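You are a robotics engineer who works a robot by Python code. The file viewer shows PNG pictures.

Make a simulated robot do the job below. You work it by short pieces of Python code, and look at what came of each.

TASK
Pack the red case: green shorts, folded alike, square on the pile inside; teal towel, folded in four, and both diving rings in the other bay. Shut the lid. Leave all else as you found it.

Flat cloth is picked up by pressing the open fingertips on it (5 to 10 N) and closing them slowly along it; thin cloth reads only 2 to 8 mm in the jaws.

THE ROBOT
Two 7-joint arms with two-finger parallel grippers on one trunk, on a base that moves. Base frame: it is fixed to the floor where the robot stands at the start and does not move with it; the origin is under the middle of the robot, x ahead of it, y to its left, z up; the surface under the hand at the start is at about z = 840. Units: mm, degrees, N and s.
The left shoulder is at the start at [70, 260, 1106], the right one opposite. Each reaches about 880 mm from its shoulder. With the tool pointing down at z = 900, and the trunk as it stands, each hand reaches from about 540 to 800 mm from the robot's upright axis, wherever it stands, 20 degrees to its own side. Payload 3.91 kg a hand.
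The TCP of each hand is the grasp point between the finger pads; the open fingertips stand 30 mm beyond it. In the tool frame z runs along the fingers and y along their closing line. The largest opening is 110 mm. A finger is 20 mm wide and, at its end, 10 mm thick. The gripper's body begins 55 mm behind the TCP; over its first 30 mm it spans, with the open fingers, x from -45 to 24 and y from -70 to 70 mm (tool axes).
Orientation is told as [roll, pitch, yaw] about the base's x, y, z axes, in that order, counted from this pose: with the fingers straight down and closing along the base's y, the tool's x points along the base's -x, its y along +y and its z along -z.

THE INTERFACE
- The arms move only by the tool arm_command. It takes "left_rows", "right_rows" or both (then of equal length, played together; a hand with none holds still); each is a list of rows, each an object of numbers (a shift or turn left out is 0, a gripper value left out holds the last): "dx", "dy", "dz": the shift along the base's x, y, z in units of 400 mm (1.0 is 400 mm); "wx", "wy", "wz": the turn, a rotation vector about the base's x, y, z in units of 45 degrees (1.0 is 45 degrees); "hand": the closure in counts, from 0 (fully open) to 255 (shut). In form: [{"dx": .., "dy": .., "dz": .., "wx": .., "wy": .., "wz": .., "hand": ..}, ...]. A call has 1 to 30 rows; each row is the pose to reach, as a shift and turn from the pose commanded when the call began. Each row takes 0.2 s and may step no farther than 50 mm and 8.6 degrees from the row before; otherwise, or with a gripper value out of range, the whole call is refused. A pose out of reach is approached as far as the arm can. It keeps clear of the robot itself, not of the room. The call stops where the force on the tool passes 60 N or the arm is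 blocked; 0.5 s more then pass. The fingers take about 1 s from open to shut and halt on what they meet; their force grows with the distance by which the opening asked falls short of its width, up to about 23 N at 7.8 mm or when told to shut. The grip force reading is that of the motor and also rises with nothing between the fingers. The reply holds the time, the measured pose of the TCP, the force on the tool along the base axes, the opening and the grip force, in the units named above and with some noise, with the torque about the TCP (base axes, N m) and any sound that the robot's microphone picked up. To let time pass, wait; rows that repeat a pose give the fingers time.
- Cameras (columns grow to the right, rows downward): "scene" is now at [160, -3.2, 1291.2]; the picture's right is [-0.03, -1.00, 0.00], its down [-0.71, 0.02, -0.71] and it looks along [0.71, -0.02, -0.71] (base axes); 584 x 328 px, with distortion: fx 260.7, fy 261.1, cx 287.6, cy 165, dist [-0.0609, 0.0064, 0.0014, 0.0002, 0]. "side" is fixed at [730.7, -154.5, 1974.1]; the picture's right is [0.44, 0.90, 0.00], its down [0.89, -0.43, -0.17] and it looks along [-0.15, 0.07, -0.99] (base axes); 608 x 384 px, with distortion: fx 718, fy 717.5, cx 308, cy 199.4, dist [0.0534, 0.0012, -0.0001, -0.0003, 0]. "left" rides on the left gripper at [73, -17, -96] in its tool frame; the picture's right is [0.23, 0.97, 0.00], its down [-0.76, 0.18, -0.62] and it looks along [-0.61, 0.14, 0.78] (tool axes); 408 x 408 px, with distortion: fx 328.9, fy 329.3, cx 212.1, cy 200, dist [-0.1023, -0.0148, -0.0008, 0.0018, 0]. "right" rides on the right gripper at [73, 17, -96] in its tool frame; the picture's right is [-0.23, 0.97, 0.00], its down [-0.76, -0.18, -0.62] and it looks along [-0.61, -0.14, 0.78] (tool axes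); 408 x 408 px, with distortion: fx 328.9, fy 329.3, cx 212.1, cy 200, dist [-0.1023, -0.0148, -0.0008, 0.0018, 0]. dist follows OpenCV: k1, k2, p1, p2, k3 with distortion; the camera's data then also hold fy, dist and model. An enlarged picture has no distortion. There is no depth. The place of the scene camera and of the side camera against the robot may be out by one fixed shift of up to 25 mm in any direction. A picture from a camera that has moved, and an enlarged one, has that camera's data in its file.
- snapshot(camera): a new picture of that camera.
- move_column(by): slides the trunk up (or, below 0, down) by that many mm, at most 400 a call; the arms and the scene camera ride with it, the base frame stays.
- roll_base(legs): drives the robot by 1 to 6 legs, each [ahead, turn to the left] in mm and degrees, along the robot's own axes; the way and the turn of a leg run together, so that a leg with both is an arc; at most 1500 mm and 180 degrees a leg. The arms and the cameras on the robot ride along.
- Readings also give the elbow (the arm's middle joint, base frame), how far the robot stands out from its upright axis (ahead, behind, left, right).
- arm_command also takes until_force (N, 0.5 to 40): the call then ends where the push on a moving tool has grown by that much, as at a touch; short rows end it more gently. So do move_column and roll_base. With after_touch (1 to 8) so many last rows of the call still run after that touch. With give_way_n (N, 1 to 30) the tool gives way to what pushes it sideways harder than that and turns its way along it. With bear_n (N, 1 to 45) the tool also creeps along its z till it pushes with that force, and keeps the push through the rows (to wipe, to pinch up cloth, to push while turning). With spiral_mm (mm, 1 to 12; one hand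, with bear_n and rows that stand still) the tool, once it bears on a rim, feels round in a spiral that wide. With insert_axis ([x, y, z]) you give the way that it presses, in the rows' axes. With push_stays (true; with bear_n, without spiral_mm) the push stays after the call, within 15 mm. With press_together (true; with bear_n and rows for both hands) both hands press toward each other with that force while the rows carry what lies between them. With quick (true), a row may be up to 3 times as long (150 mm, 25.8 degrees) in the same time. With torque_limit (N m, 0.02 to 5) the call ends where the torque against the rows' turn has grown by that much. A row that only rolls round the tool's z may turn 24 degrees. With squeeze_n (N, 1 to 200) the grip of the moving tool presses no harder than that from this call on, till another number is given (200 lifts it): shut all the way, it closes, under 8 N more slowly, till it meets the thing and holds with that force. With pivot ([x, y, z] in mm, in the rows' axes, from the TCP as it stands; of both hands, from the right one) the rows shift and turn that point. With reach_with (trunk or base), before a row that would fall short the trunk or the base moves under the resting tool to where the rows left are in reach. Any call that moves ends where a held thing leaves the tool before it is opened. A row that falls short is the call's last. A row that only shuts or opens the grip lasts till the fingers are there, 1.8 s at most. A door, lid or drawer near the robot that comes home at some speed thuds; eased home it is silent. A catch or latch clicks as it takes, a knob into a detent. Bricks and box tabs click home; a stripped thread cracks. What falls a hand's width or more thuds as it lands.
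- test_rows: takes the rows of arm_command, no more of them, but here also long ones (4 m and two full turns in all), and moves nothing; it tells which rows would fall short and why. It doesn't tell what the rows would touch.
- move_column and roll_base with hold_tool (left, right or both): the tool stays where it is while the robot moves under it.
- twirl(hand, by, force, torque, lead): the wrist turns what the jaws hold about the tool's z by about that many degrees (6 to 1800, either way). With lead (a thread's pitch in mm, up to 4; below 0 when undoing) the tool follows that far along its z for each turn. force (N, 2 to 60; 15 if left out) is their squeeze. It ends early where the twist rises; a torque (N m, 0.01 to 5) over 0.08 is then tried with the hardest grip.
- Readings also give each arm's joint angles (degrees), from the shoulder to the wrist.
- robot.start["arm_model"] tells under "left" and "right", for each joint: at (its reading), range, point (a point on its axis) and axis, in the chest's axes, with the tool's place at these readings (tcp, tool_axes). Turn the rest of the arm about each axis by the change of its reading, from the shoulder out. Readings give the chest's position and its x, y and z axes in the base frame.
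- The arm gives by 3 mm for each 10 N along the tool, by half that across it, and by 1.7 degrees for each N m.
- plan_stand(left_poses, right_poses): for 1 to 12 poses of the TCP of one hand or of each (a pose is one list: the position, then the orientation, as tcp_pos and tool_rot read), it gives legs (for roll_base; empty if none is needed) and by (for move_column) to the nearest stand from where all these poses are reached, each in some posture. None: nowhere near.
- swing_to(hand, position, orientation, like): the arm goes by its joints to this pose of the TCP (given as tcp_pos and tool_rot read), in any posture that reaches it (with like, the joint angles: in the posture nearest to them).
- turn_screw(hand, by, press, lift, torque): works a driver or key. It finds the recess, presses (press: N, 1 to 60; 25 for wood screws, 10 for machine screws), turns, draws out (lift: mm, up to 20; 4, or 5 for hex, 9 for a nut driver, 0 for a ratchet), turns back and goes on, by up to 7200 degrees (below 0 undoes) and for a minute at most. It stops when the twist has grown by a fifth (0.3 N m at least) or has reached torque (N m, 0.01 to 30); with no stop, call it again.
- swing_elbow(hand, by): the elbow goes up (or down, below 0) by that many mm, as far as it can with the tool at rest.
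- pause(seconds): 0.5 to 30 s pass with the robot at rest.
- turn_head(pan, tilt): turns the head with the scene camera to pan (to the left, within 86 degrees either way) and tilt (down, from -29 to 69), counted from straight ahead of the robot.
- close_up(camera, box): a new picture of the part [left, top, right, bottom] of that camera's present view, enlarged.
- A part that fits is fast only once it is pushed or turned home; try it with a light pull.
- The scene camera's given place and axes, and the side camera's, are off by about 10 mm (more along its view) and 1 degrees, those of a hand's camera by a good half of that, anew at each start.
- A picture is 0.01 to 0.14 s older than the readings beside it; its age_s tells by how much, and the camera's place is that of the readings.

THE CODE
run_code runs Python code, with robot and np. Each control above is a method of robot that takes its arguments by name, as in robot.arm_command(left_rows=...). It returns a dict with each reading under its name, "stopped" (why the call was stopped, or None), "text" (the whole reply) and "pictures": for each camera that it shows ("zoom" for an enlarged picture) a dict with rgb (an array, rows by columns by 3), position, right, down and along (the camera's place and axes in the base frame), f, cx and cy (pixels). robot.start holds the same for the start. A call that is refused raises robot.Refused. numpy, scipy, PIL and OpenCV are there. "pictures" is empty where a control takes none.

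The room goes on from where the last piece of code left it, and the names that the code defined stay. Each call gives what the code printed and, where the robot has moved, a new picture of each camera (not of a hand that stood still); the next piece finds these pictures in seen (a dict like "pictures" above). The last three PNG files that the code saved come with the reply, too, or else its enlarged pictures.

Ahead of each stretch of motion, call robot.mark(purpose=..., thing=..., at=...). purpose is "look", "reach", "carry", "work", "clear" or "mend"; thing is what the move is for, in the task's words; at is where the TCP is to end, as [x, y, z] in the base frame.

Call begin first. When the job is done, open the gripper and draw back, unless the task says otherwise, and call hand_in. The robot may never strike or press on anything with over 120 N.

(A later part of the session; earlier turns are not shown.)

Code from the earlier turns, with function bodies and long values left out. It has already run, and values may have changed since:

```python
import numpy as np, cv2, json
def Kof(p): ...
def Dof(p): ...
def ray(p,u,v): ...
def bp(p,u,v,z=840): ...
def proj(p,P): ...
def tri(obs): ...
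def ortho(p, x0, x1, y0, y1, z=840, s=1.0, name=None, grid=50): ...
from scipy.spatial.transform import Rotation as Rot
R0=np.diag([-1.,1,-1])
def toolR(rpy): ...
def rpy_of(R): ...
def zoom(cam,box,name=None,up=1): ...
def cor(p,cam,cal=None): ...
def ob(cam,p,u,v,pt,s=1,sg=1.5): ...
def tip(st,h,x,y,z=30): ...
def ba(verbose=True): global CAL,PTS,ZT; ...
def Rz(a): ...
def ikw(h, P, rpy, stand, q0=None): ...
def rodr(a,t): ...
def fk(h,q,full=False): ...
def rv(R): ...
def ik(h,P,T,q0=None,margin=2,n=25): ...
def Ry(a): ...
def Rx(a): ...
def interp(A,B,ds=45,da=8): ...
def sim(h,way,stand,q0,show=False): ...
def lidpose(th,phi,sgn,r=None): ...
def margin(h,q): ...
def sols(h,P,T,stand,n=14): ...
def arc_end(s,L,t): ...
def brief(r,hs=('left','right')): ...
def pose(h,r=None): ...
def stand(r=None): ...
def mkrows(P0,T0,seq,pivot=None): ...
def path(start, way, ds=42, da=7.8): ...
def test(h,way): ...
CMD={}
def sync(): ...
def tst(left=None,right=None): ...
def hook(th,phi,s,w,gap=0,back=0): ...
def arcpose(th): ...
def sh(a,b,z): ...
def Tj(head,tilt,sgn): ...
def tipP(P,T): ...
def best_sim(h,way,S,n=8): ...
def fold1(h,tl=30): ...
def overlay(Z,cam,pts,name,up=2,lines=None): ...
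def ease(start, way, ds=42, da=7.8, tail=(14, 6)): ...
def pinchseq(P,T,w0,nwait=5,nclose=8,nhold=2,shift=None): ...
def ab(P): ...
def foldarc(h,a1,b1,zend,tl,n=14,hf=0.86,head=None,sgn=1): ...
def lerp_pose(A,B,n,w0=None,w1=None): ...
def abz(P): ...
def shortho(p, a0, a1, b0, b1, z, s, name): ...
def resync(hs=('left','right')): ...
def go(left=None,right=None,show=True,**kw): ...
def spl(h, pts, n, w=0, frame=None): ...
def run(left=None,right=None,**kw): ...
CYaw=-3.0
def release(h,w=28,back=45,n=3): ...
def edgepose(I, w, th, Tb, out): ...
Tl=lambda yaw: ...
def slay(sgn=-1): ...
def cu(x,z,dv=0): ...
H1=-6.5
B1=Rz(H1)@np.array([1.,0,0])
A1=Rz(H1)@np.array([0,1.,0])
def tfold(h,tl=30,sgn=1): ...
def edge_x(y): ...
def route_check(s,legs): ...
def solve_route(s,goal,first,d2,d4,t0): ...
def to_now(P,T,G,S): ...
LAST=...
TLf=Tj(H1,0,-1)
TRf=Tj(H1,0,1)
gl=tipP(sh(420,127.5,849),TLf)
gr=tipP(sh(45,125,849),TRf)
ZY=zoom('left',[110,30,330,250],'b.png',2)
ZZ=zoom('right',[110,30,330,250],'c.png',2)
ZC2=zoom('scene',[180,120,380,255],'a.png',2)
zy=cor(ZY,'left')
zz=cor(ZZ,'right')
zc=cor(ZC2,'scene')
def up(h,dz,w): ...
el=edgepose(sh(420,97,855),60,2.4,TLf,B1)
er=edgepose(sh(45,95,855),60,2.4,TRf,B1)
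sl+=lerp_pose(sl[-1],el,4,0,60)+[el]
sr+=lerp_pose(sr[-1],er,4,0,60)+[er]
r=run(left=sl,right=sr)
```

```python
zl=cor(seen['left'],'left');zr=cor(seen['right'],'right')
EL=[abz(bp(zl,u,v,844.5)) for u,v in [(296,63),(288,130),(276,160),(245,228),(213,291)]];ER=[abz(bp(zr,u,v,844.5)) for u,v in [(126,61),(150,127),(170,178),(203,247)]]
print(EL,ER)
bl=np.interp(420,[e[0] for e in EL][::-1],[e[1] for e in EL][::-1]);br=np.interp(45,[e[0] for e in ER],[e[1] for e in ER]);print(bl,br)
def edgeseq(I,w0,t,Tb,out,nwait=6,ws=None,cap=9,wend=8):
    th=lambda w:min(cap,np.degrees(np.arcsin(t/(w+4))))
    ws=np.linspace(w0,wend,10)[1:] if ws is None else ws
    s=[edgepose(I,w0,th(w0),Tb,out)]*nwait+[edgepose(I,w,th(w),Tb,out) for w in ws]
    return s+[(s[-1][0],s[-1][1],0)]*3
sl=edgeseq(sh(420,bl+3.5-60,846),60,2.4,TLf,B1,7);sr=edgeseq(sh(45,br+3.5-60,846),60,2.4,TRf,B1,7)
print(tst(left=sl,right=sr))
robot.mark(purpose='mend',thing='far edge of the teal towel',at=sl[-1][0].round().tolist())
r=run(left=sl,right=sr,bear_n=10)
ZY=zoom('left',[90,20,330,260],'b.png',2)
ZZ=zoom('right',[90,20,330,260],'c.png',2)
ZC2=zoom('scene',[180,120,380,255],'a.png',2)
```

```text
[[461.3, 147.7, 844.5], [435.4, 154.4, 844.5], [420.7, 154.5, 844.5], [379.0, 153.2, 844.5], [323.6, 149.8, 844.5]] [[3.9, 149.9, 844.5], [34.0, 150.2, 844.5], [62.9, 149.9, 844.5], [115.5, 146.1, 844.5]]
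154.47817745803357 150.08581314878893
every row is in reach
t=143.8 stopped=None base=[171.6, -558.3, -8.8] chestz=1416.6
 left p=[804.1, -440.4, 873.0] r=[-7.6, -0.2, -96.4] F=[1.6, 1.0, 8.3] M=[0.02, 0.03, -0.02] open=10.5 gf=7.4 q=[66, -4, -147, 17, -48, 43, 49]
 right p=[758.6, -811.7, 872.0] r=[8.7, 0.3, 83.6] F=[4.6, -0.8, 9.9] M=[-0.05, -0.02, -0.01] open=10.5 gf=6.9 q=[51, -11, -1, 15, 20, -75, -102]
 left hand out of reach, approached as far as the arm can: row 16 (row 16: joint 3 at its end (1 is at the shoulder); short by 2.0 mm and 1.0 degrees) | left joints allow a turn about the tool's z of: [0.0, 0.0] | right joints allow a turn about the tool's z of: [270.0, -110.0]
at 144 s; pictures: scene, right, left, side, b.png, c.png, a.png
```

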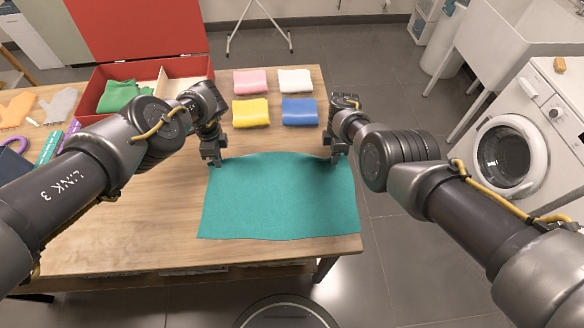

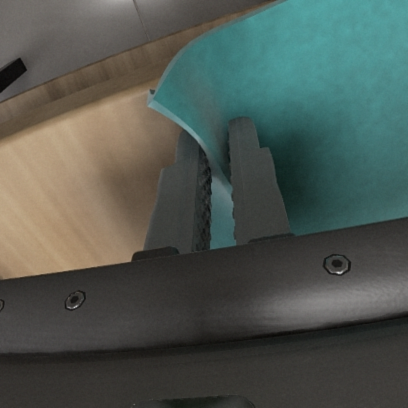

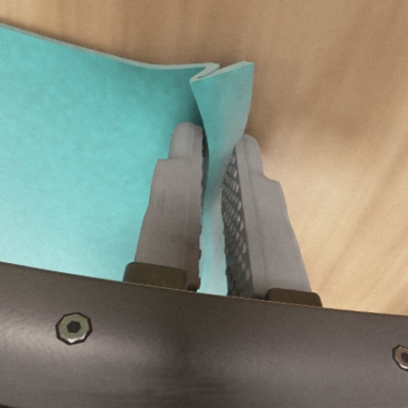

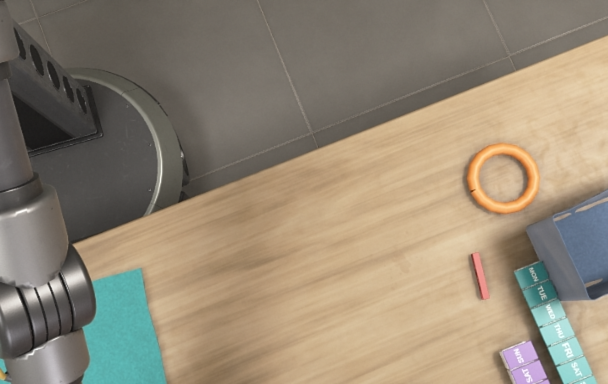

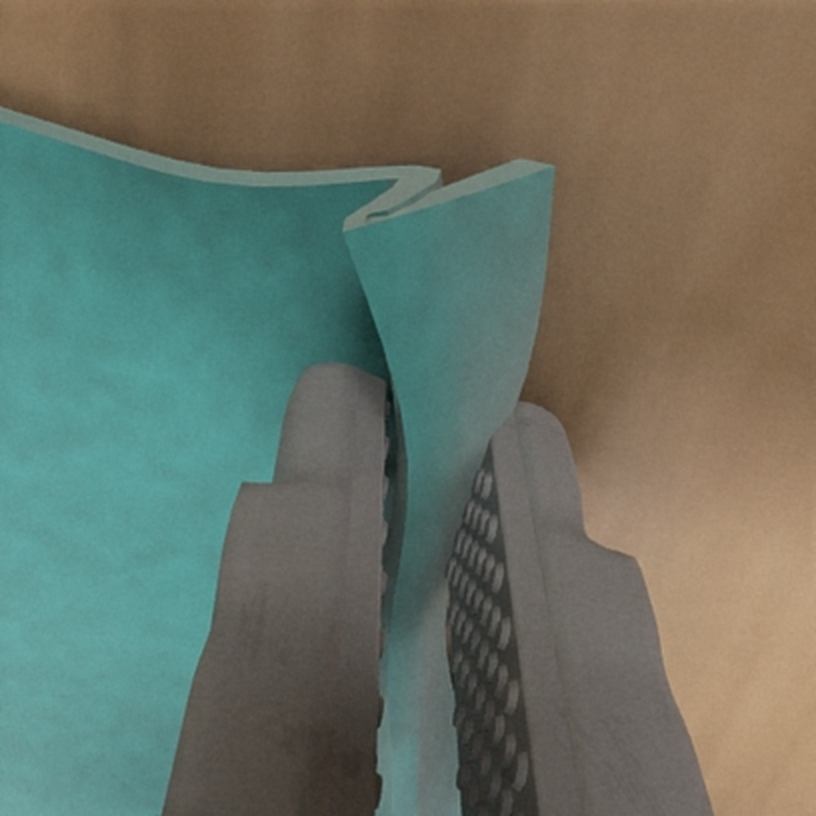

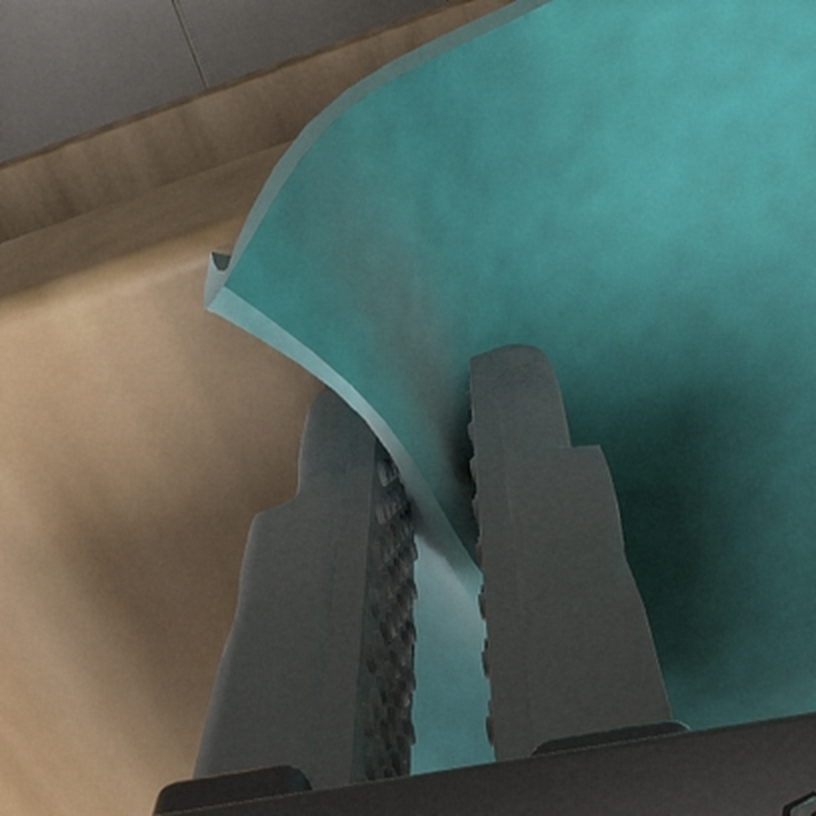

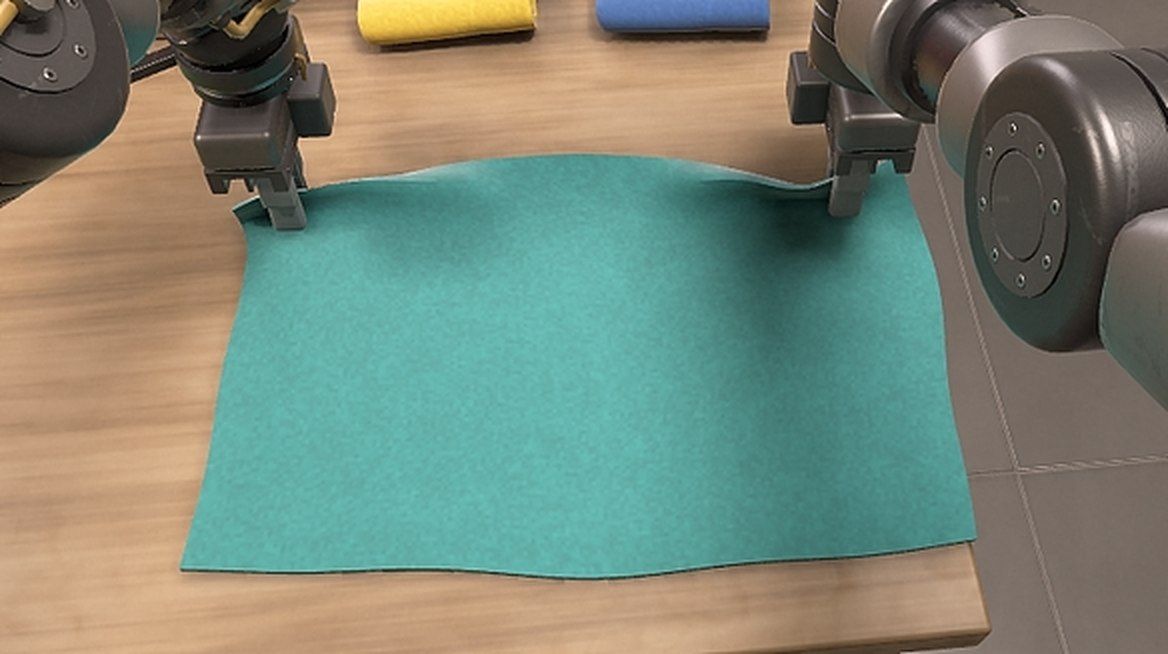

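```python
zc=cor(ZC2,'scene');NE=[abz(bp(zc,u/2,v/2,844)) for u,v in [(182,569),(240,570),(600,576),(905,549),(975,539)]];print(NE)
for h in('left','right'):
    P,T=pose(h);print(h,abz(P+30*T[:,2]))
def foldarc2(h,a1,b1,zend,tl,sgn,n=14,hf=0.86,start=None):
    P,T=CMD[h] if start is None else start[:2];tp=P+30*T[:,2];a0,b0=ab(tp);z0=tp[2];out=[]
    w=rv(Tj(H1,tl,sgn)@T.T)
    for k in range(1,n+1):
        u=k/n;f=0.5*u+0.5*(0.5-0.5*np.cos(np.pi*u))
        b=(b0+b1)/2+(b0-b1)/2*np.cos(np.pi*f);z=z0+(zend-z0)*f+hf*(b0-b1)/2*np.sin(np.pi*f)
        Tk=Rot.from_rotvec(w*f).as_matrix()@T
        out.append((tipP(sh(a0+(a1-a0)*f,b,z),Tk),Tk,0))
    return out
# shut in place, easing off the table by 2 mm
s0l=[(CMD['left'][0]+[-1,0,2],CMD['left'][1],0)]*3;s0r=[(CMD['right'][0]+[-1,0,2],CMD['right'][1],0)]*3
sl=s0l+foldarc2('left',419,NE[1][1]+63,868,32,-1,15,0.9,s0l[-1]);sr=s0r+foldarc2('right',45,NE[3][1]+60,868,32,1,15,0.9,s0r[-1])
robot.mark(purpose='work',thing='teal towel, far edge onto near edge',at=sl[-1][0].round().tolist())
r=run(left=sl,right=sr)
ZC2=zoom('scene',[180,150,380,275],'a.png',2)
ZY=zoom('left',[0,0,408,290],'b.png',2)
ZZ=zoom('right',[0,0,408,290],'c.png',2)
```

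```text
[[459.4, -138.2, 844.0], [425.9, -140.0, 844.0], [218.8, -151.3, 844.0], [41.5, -142.3, 844.0], [-0.2, -138.0, 844.0]]
left [419.5, 104.8, 843.3]
right [45.4, 101.1, 842.3]
t=147.8 stopped=None base=[171.5, -558.3, -8.8] chestz=1416.5
 left p=[604.0, -417.5, 891.6] r=[31.5, 0.2, -96.5] F=[-0.4, -0.6, 0.2] M=[0.07, 0.05, -0.01] open=4.9 gf=22.8 q=[64, 29, -125, 112, -34, -68, 65]
 right p=[552.7, -788.6, 892.2] r=[-31.5, -0.1, 83.5] F=[1.0, 1.3, 0.2] M=[-0.1, 0.21, -0.08] open=4.9 gf=22.8 q=[-9, 6, -30, 110, 37, -66, -99]
 left joints allow a turn about the tool's z of: [260.0, -290.0] | right joints allow a turn about the tool's z of: [40.0, -260.0]
at 148 s; pictures: scene, right, left, side, a.png, b.png, c.png
```

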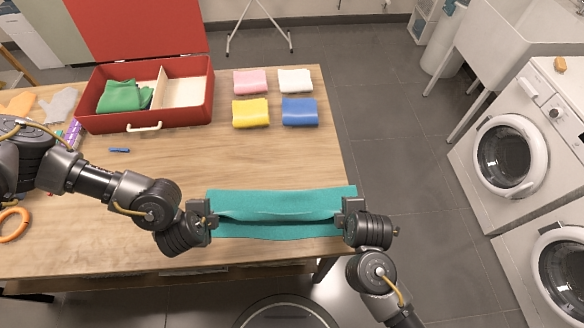

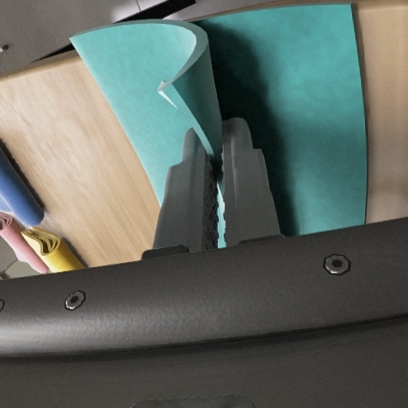

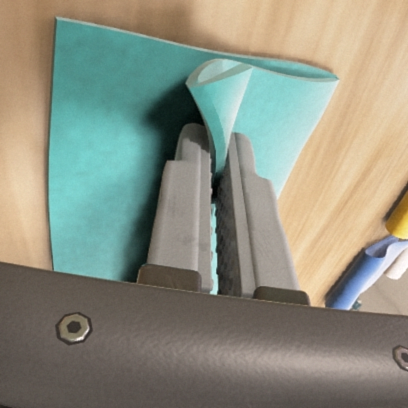

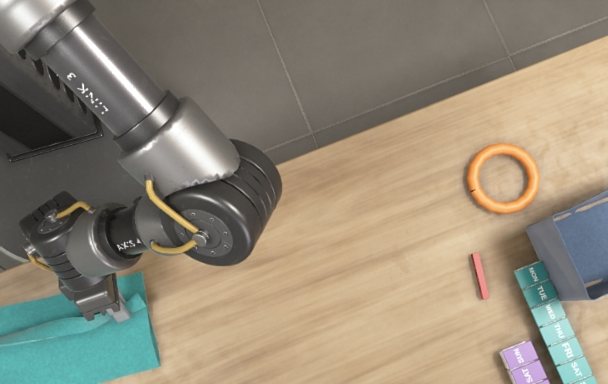

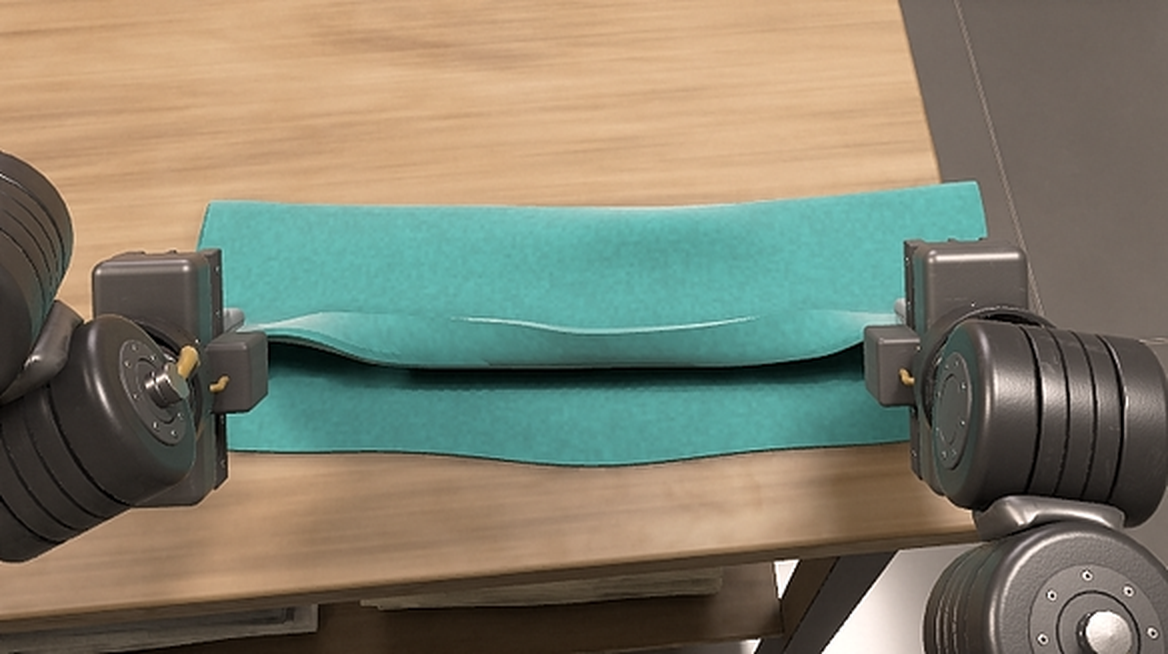

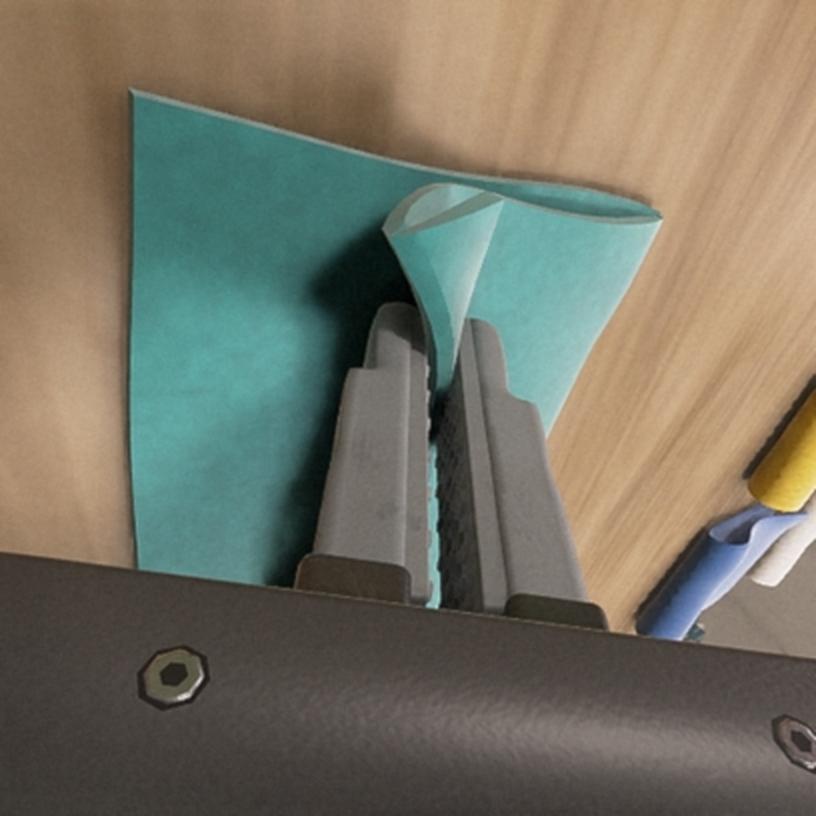

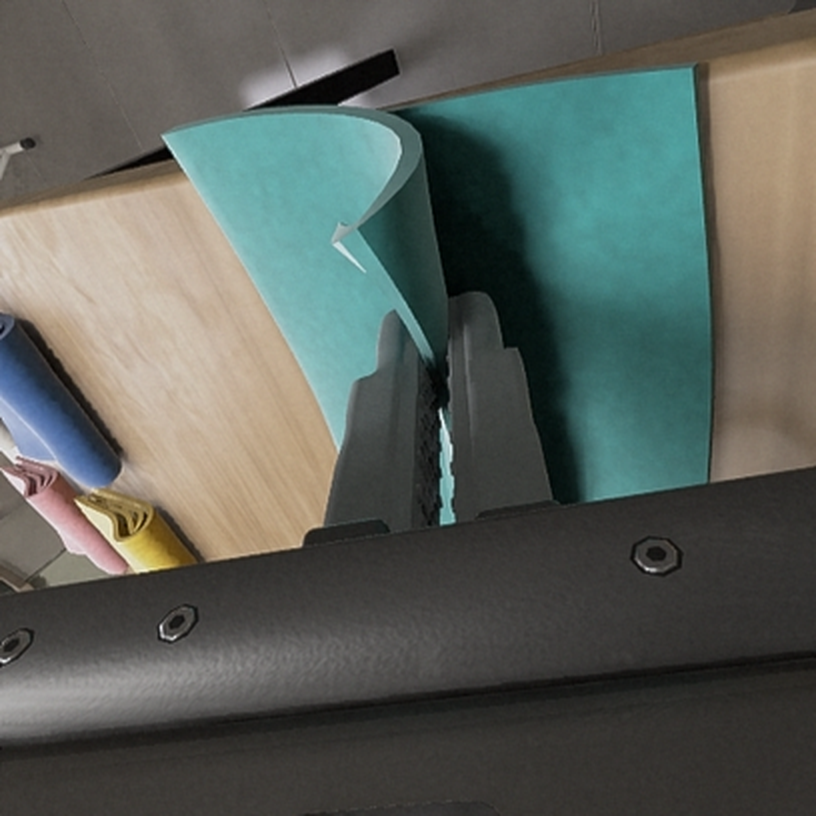

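```python
zy=cor(ZY,'left');zz=cor(ZZ,'right');zc=cor(ZC2,'scene')
print('fold',abz(bp(zy,662/2,216/2,852)),abz(bp(zz,162/2,133/2,852)),[abz(bp(zc,u/2,v/2,853)) for u,v in [(210,202),(600,209),(976,182)]])
print('near',abz(bp(zy,131/2,91/2,844)),abz(bp(zz,695/2,66/2,844)))
def unroll(h,sgn):
    P,T=CMD[h];tp=P+30*T[:,2];T2=Tj(H1,24,sgn)
    out=[]
    for db,dz,w,f in [(-3,2,18,0),(-9,6,34,0.2),(-18,12,48,0.4),(-30,22,56,0.6),(-42,38,58,0.8),(-48,60,58,1),(-48,80,58,1)]:
        Tk=Rot.from_rotvec(rv(T2@T.T)*f).as_matrix()@T;out.append((tipP(tp+db*B1+[0,0,dz],Tk),Tk,w))
    return out+out[-1:]
sl=unroll('left',-1);sr=unroll('right',1)
robot.mark(purpose='clear',thing='teal towel',at=sl[-1][0].round().tolist())
r=run(left=sl,right=sr)
ZC2=zoom('scene',[180,150,380,275],'a.png',2)
ZY=zoom('left',[0,0,408,290],'b.png',2)
ZZ=zoom('right',[0,0,408,290],'c.png',2)
```

```text
fold [448.4, 4.4, 852.0] [-5.6, 7.1, 852.0] [[443.9, 8.5, 853.0], [215.4, -4.8, 853.0], [-7.1, 4.4, 853.0]]
near [461.2, -130.5, 844.0] [-0.3, -138.0, 844.0]
t=150.5 stopped=None base=[171.5, -558.3, -8.8] chestz=1416.3
 left p=[559.4, -412.5, 972.6] r=[24.3, -0.1, -96.4] F=[-0.2, 0.0, 0.1] M=[0.02, -0.05, -0.02] open=56.3 gf=0.1 q=[74, 18, -126, 130, -84, -59, 125]
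 right p=[509.0, -783.5, 973.6] r=[-24.0, 0.1, 83.5] F=[0.9, 1.0, 0.0] M=[-0.12, 0.1, -0.06] open=56.3 gf=0.0 q=[34, 34, -98, 128, 64, -96, -59]
 left joints allow a turn about the tool's z of: [290.0, -50.0] | right joints allow a turn about the tool's z of: [230.0, -110.0]
at 150 s; pictures: scene, right, left, side, a.png, b.png, c.png
```

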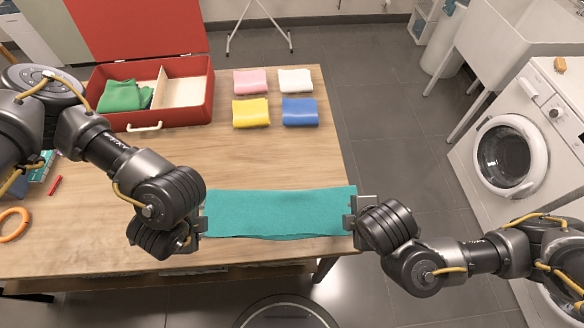

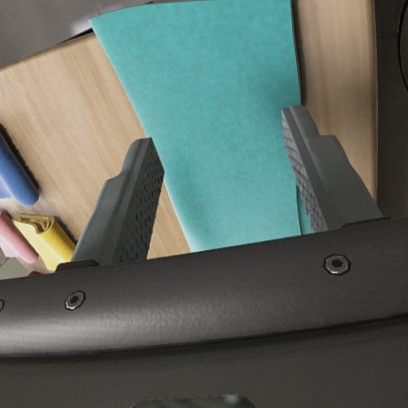

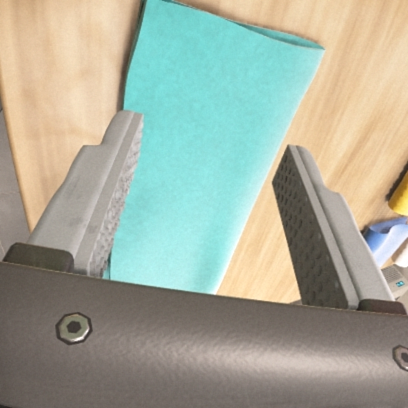

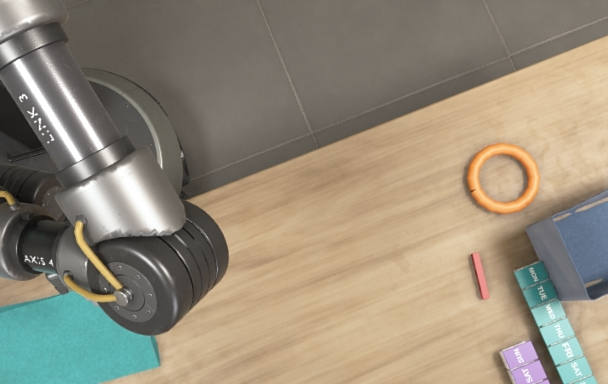

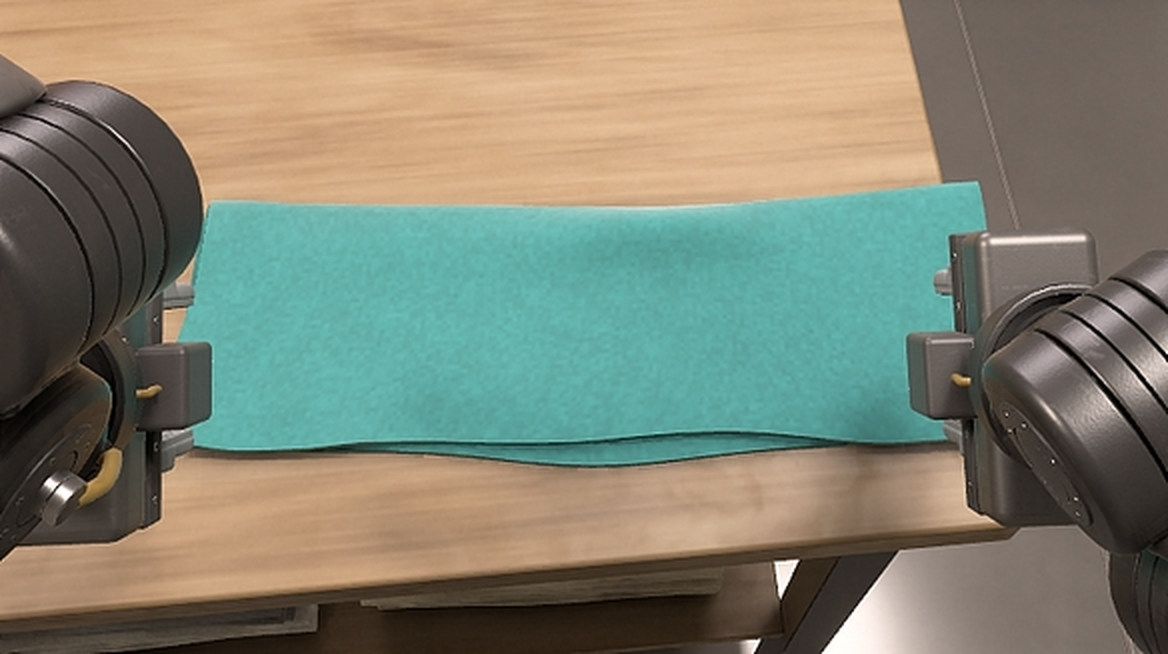

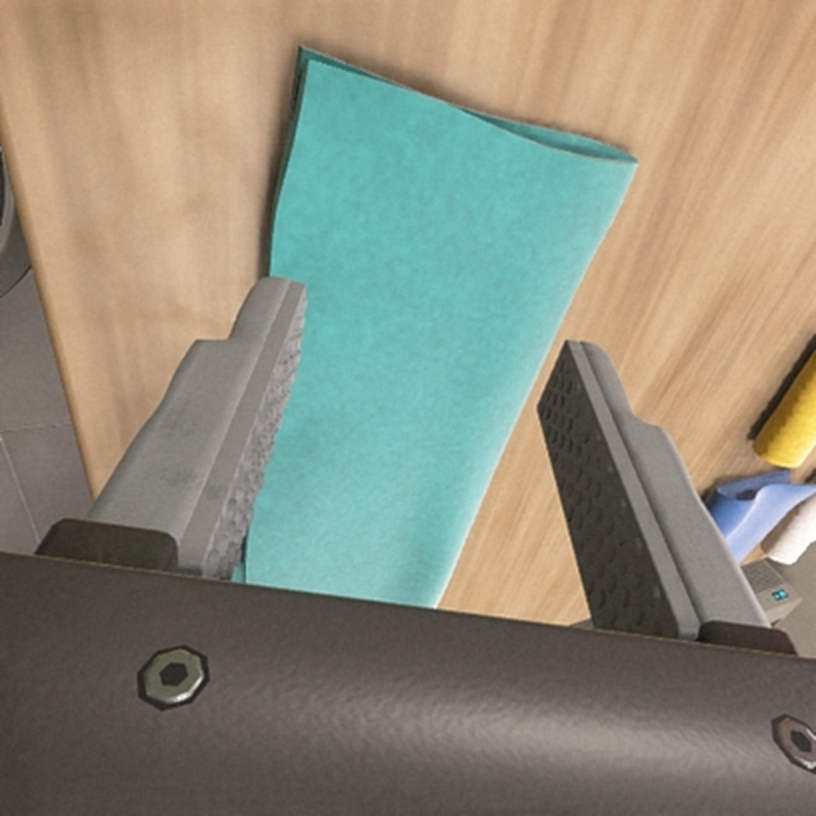

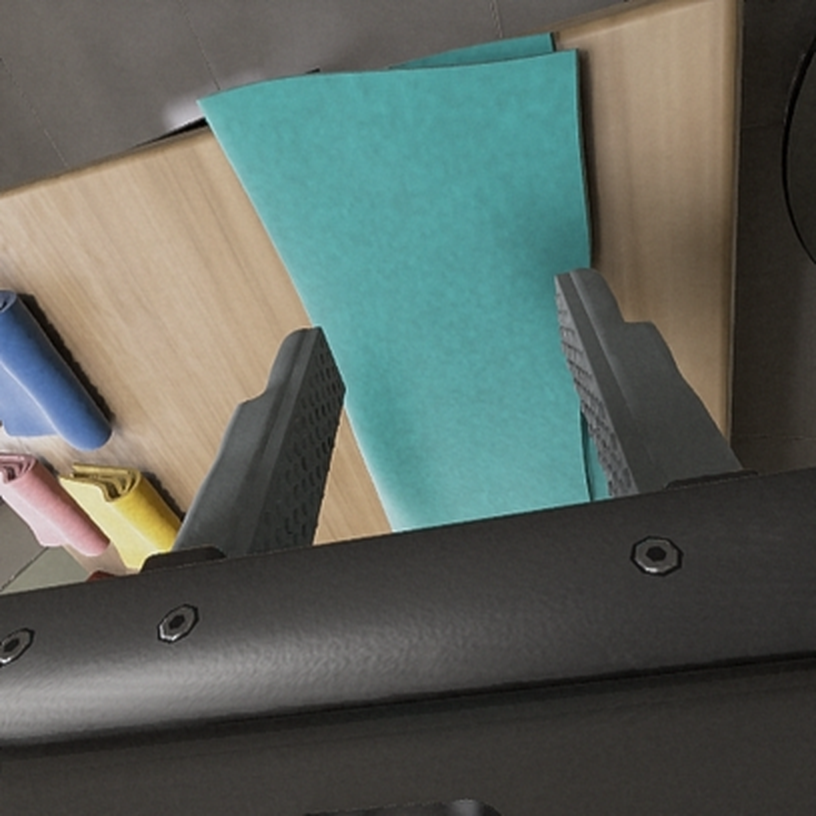

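```python
zy=cor(ZY,'left')
print('low',[abz(bp(zy,u/2,v/2,843)) for u,v in [(300,47),(400,84),(460,106),(560,130),(636,156)]])
print('top',[abz(bp(zy,u/2,v/2,z_)) for u,v,z_ in [(308,60,848),(460,108,850),(540,142,858),(637,162,855)]])
Tw=Rz(H1+180)@R0
e0=edgepose(sh(454+4-60,-66,868),60,5.2,Tw,A1)
sl=ease(CMD['left'],[(e0[0]+[-5,0,40],e0[1],60),e0],ds=30)
sr=path(CMD['right'],[(CMD['right'][0]+[0,-30,70],CMD['right'][1],44)],ds=15)
robot.mark(purpose='reach',thing='left end of the teal towel',at=(e0[0]-[0,0,20]).round().tolist())
r=run(left=sl,right=sr)
p=cor(LAST['pictures']['left'],'left') if 'left' in LAST['pictures'] else cor(robot.snapshot(camera='left')['pictures']['left'],'left')
shortho(p,370,490,-150,20,845,5,'a.png')
```

```text
low [[460.9, -130.9, 843.0], [456.7, -97.7, 843.0], [453.8, -74.3, 843.0], [452.1, -29.4, 843.0], [447.8, 13.5, 843.0]]
top [[458.8, -129.7, 848.0], [454.3, -78.0, 850.0], [449.9, -48.0, 858.0], [448.1, 3.3, 855.0]]
t=154.1 stopped=None base=[171.5, -558.3, -8.8] chestz=1416.2
 left p=[631.8, -410.1, 895.0] r=[5.3, -0.1, 173.4] F=[0.0, -0.1, -0.4] M=[0.02, -0.02, -0.01] open=60.2 gf=0.0 q=[74, 29, -123, 98, -46, -17, -23]
 right p=[508.6, -814.2, 1043.4] r=[-24.0, 0.1, 83.5] F=[0.9, 0.6, -0.3] M=[-0.06, 0.09, -0.04] open=44.4 gf=0.0 q=[41, 40, -97, 140, 59, -104, -55]
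 left joints allow a turn about the tool's z of: [160.0, -210.0] | right joints allow a turn about the tool's z of: [0.0, -120.0]
at 154 s; pictures: scene, right, left, side, a.png
```

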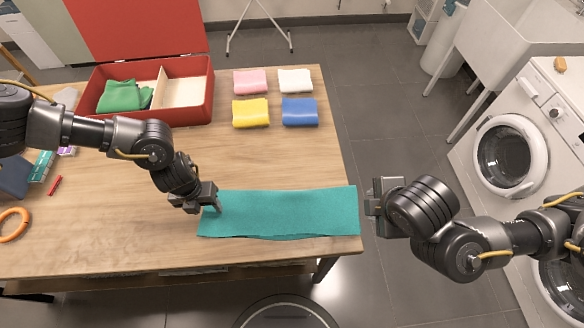

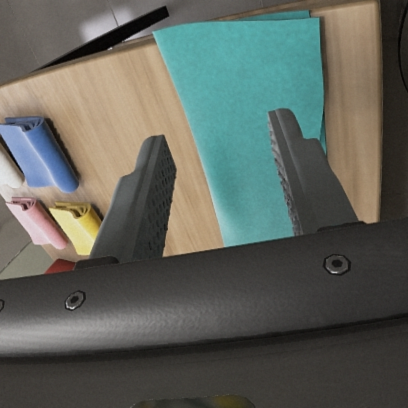

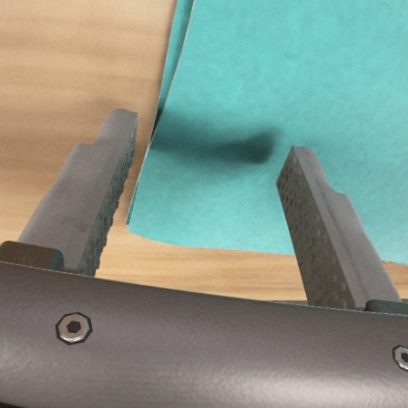

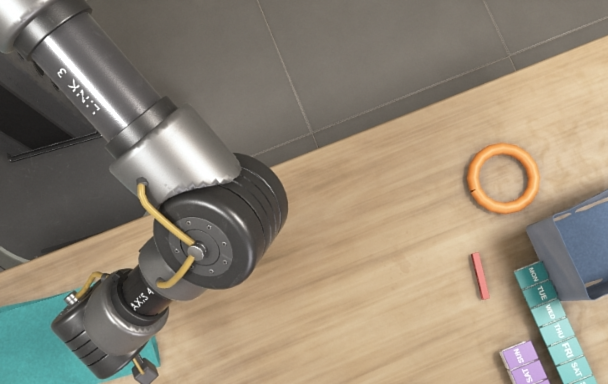

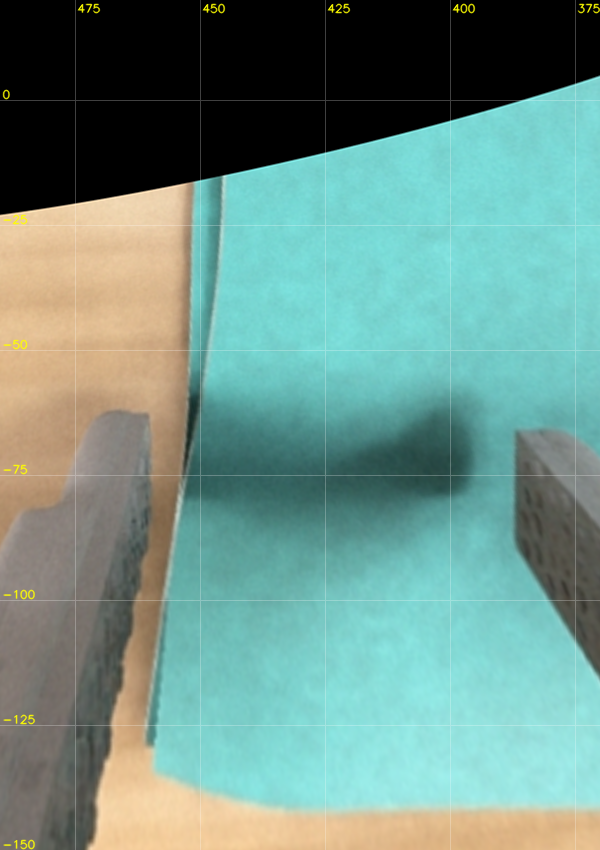

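```python
I=sh(397,-66,851)
sl=lerp_pose(CMD['left'],edgepose(I+[0,0,2],60,5.2,Tw,A1),3,60,60)
r=run(left=sl,show=False)
sl=edgeseq(I,60,5.8,Tw,A1,5,cap=11,wend=13)
if r: r=run(left=sl,bear_n=10)
ZY=zoom('left',[70,0,350,280],'b.png',2)
ZC2=zoom('scene',[170,165,370,265],'a.png',2)
```

```text
t=159.2 stopped=None base=[171.5, -558.3, -8.8] chestz=1416.2
 left p=[629.5, -430.6, 874.6] r=[10.9, 0.5, 173.7] F=[1.5, 3.0, 9.0] M=[-0.04, -0.01, 0.0] open=12.9 gf=20.9 q=[70, 30, -121, 95, -39, -16, -28]
 left joints allow a turn about the tool's z of: [150.0, -220.0]
at 159 s; pictures: scene, left, side, b.png, a.png
```

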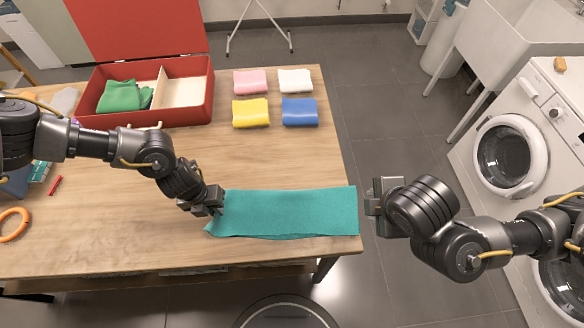

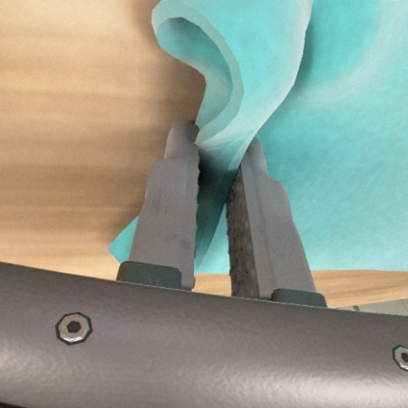

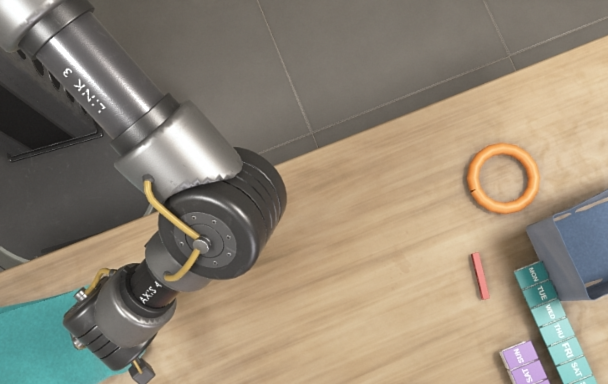

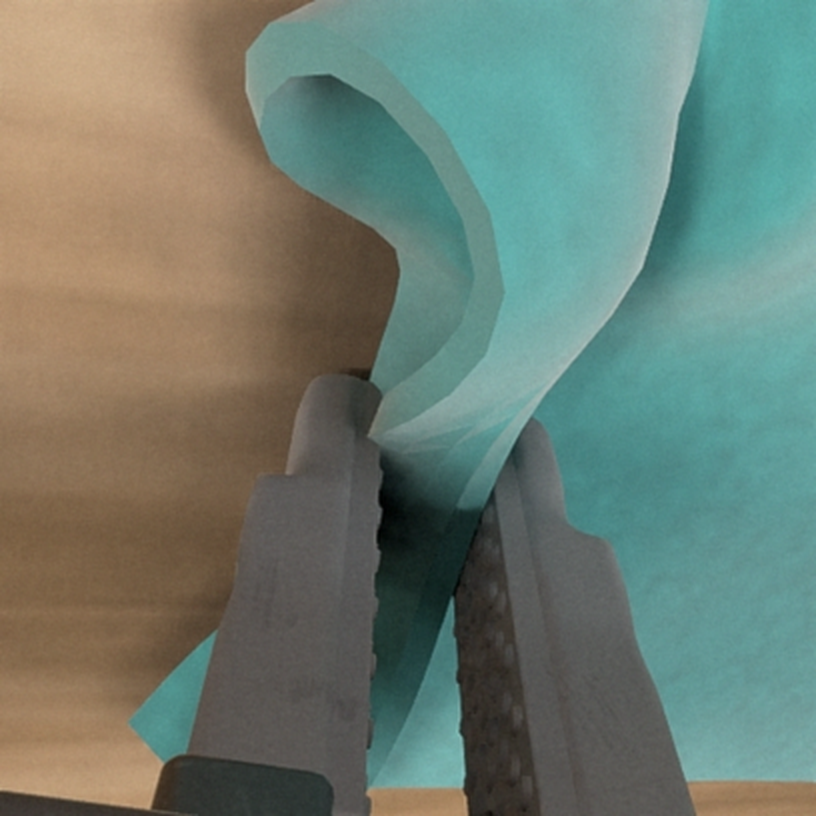

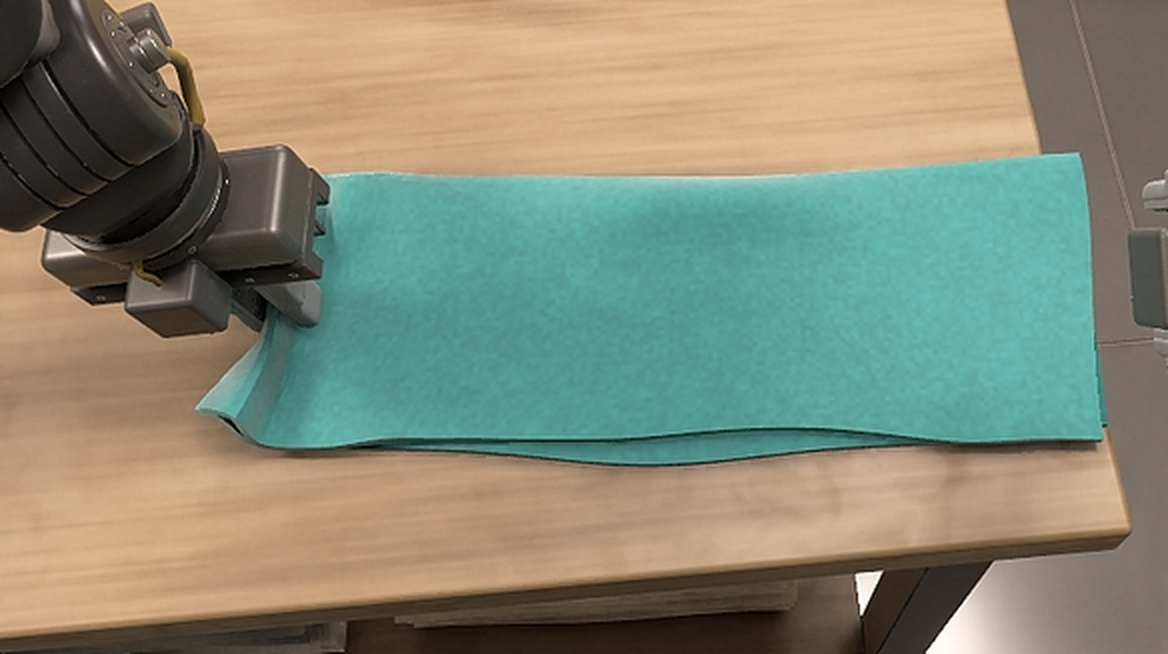

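```python
HG=np.array([1262.,-203,943]);CY=-3.0
def bayway(sgn):
    y=-318
    return [(tipP([x,y+(1110-x)*0.052,z],Tj(CYaw,t,sgn)),Tj(CYaw,t,sgn)) for x,z,t in [(1150,1170,10),(1205,1050,10),(1150,1000,15),(1063,885,20),(1040,990,15)]]
def ringway(P,yaw):
    T=Rz(yaw)@R0;return [(tipP([P[0],P[1],z],T),T) for z in (1010,845)]
def lidway(sgn):
    return [hook(th,38+11*th/105,20+22*min(1,th/65),44)[:1]+(Rz(CY)@Ry(-(90-38-11*th/105))@Rz(90*sgn)@R0,) for th in (105,80,50,25,0)]
def bs(h,ways,S):
    r=[best_sim(h,w,S,10) for w in ways];r=[(x[0],i) for i,x in enumerate(r) if x]
    return min(r) if r else ((999,0),-1)
for h,stands in [('right',[(440,-20,40),(450,-40,30),(440,20,35),(420,-20,50),(460,0,25)]),('left',[(468,-58,-31),(468,-120,-31),(450,-80,-45),(470,-160,-20),(470,-100,-20)])]:
    for s in stands:
        S=s+(1416,)
        print(h,s,'bay',bs(h,[bayway(1),bayway(-1)],S),'or',bs(h,[ringway((675,205),y) for y in (0,90,180,270)],S),'pu',bs(h,[ringway((995,325),y) for y in (0,90,180,270)],S),'drop',bs(h,[ringway((1170,-318),y) for y in (0,90,180,270)],S),'lid',bs(h,[lidway(1),lidway(-1)],S))
```

```text
right (440, -20, 40) bay ((0, -22), 0) or ((0, -11), 0) pu ((7, -9), 1) drop ((0, -22), 2) lid ((1, -2), 0)
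right (450, -40, 30) bay ((0, -24), 0) or ((0, -2), 0) pu ((999, 0), -1) drop ((0, -24), 1) lid ((0, -5), 0)
right (440, 20, 35) bay ((0, -22), 0) or ((0, -9), 0) pu ((0, -8), 0) drop ((0, -22), 0) lid ((0, -4), 0)
right (420, -20, 50) bay ((0, -28), 0) or ((0, -21), 0) pu ((0, -11), 1) drop ((0, -28), 0) lid ((5, -2), 0)
right (460, 0, 25) bay ((0, -25), 1) or ((0, -2), 0) pu ((999, 0), -1) drop ((0, -24), 1) lid ((0, -6), 0)
left (468, -58, -31) bay ((2, -4), 1) or ((999, 0), -1) pu ((0, -31), 0) drop ((999, 0), -1) lid ((0, -3), 1)
left (468, -120, -31) bay ((0, -7), 0) or ((999, 0), -1) pu ((0, -38), 0) drop ((37, -7), 0) lid ((0, -2), 1)
left (450, -80, -45) bay ((0, -17), 0) or ((999, 0), -1) pu ((0, -34), 2) drop ((17, -2), 0) lid ((7, -2), 1)
left (470, -160, -20) bay ((21, -2), 0) or ((999, 0), -1) pu ((0, -23), 2) drop ((63, -2), 0) lid ((0, -8), 1)
left (470, -100, -20) bay ((43, -2), 1) or ((999, 0), -1) pu ((0, -23), 2) drop ((999, 0), -1) lid ((0, -7), 0)
at 159 s; pictures: none, as the robot has not moved
```

```python
def Ta(tilt,Tb):  # lean the hand toward -A1 (fingers point toward +A1) by tilt
    return Rot.from_rotvec(np.radians(tilt)*B1).as_matrix()@Tb
best=None
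for D in (60,90,120,150):
    a0=403+D;a1=-2+D+60;c=(a0+a1)/2;R_=(a0-a1)/2
    pts=[(sh(403+D*0.45,-66,858),Ta(-11,Tw)),(sh(a0,-66,885),Ta(-8,Tw))]
    for f,tl in [(0.22,-3),(0.42,3),(0.62,10),(0.82,18),(1,24)]:
        pts.append((sh(c+R_*np.cos(np.pi*f),-67,880+0.88*R_*np.sin(np.pi*f)),Ta(tl,Tw)))
    sl=spl('left',pts,26)
    un=[(sl[-1][0]-A1*45+[0,0,60],sl[-1][1],50)]
    t=tst(left=sl+un);print(D,max(np.linalg.norm(b[0]-a[0]) for a,b in zip(sl[:-1],sl[1:])).round(),t[:170])
    if t.startswith('every') and best is None: best=(D,sl)
```

```text
60 33.0 left hand would fall short: row 22, 23, 24, 25, 26, 27 (row 22: joint 2, 5 at its end (1 is at the shoulder); short by 22.0 mm and 2.0 degrees; no clear posture reaches t
90 33.0 left hand would fall short: row 23, 24, 25, 26, 27 (row 23: joint 2, 5 at its end (1 is at the shoulder); short by 19.0 mm and 2.0 degrees; no clear posture reaches the l
120 33.0 left hand would fall short: row 24, 25, 26, 27 (row 24: joint 2, 5 at its end (1 is at the shoulder); short by 13.0 mm and 1.0 degrees; no clear posture reaches the last 
150 33.0 left hand would fall short: row 25, 26, 27 (row 25: joint 2, 5 at its end (1 is at the shoulder); short by 5.0 mm and 1.0 degrees; no clear posture reaches the last pose
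at 159 s; pictures: scene, side
```

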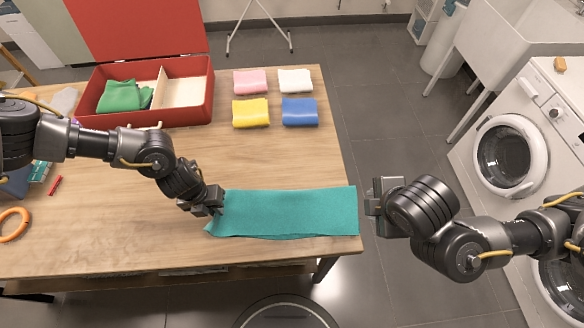

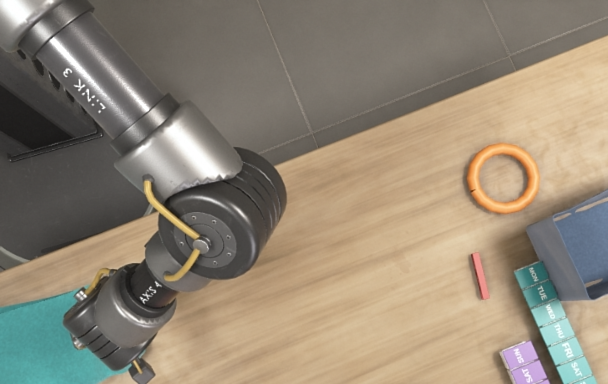

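```python
best=None
for D,te in [(120,6),(150,10),(170,12),(190,14)]:
    a0=403+D;a1=-2+D+60;c=(a0+a1)/2;R_=(a0-a1)/2
    pts=[(sh(403+D*0.3,-66,855),Ta(-11,Tw)),(sh(403+D*0.7,-66,868),Ta(-11,Tw)),(sh(a0,-66,888),Ta(-9,Tw))]
    for f in (0.22,0.42,0.62,0.82,1):
        pts.append((sh(c+R_*np.cos(np.pi*f),-67,880+0.88*R_*np.sin(np.pi*f)),Ta(-9+(te+9)*f,Tw)))
    sl=spl('left',pts,27)
    un=[(sl[-1][0]-A1*25+[0,0,25],Ta(te/2,Tw),70),(sl[-1][0]-A1*20+[0,0,80],Tw,80)]
    t=tst(left=sl+un);print(D,max(np.linalg.norm(b[0]-a[0]) for a,b in zip(sl[:-1],sl[1:])).round(),t[:170])
    if t.startswith('every') and best is None: best=(D,te,sl)
if best:
    D,te,sl=best
    robot.mark(purpose='work',thing='teal towel, left end onto right end',at=sl[-1][0].round().tolist())
    go(left=sl)
    ZY=zoom('left',[0,0,408,290],'b.png',2)
    ZC2=zoom('scene',[170,150,370,275],'a.png',2)
```

```text
120 35.0 every row is in reach
150 35.0 every row is in reach
170 35.0 every row is in reach
190 35.0 every row is in reach
t=165.1 stopped=None base=[171.5, -558.3, -8.8] chestz=1417.5
 left p=[601.0, -664.5, 909.1] r=[-5.9, 0.1, 173.5] F=[0.2, 0.2, 1.1] M=[-0.07, 0.0, 0.02] open=10.8 gf=15.8 q=[72, -16, -119, 64, -67, -7, -4]
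 left joints allow a turn about the tool's z of: [180.0, -190.0]
at 165 s; pictures: scene, left, side, b.png, a.png
```

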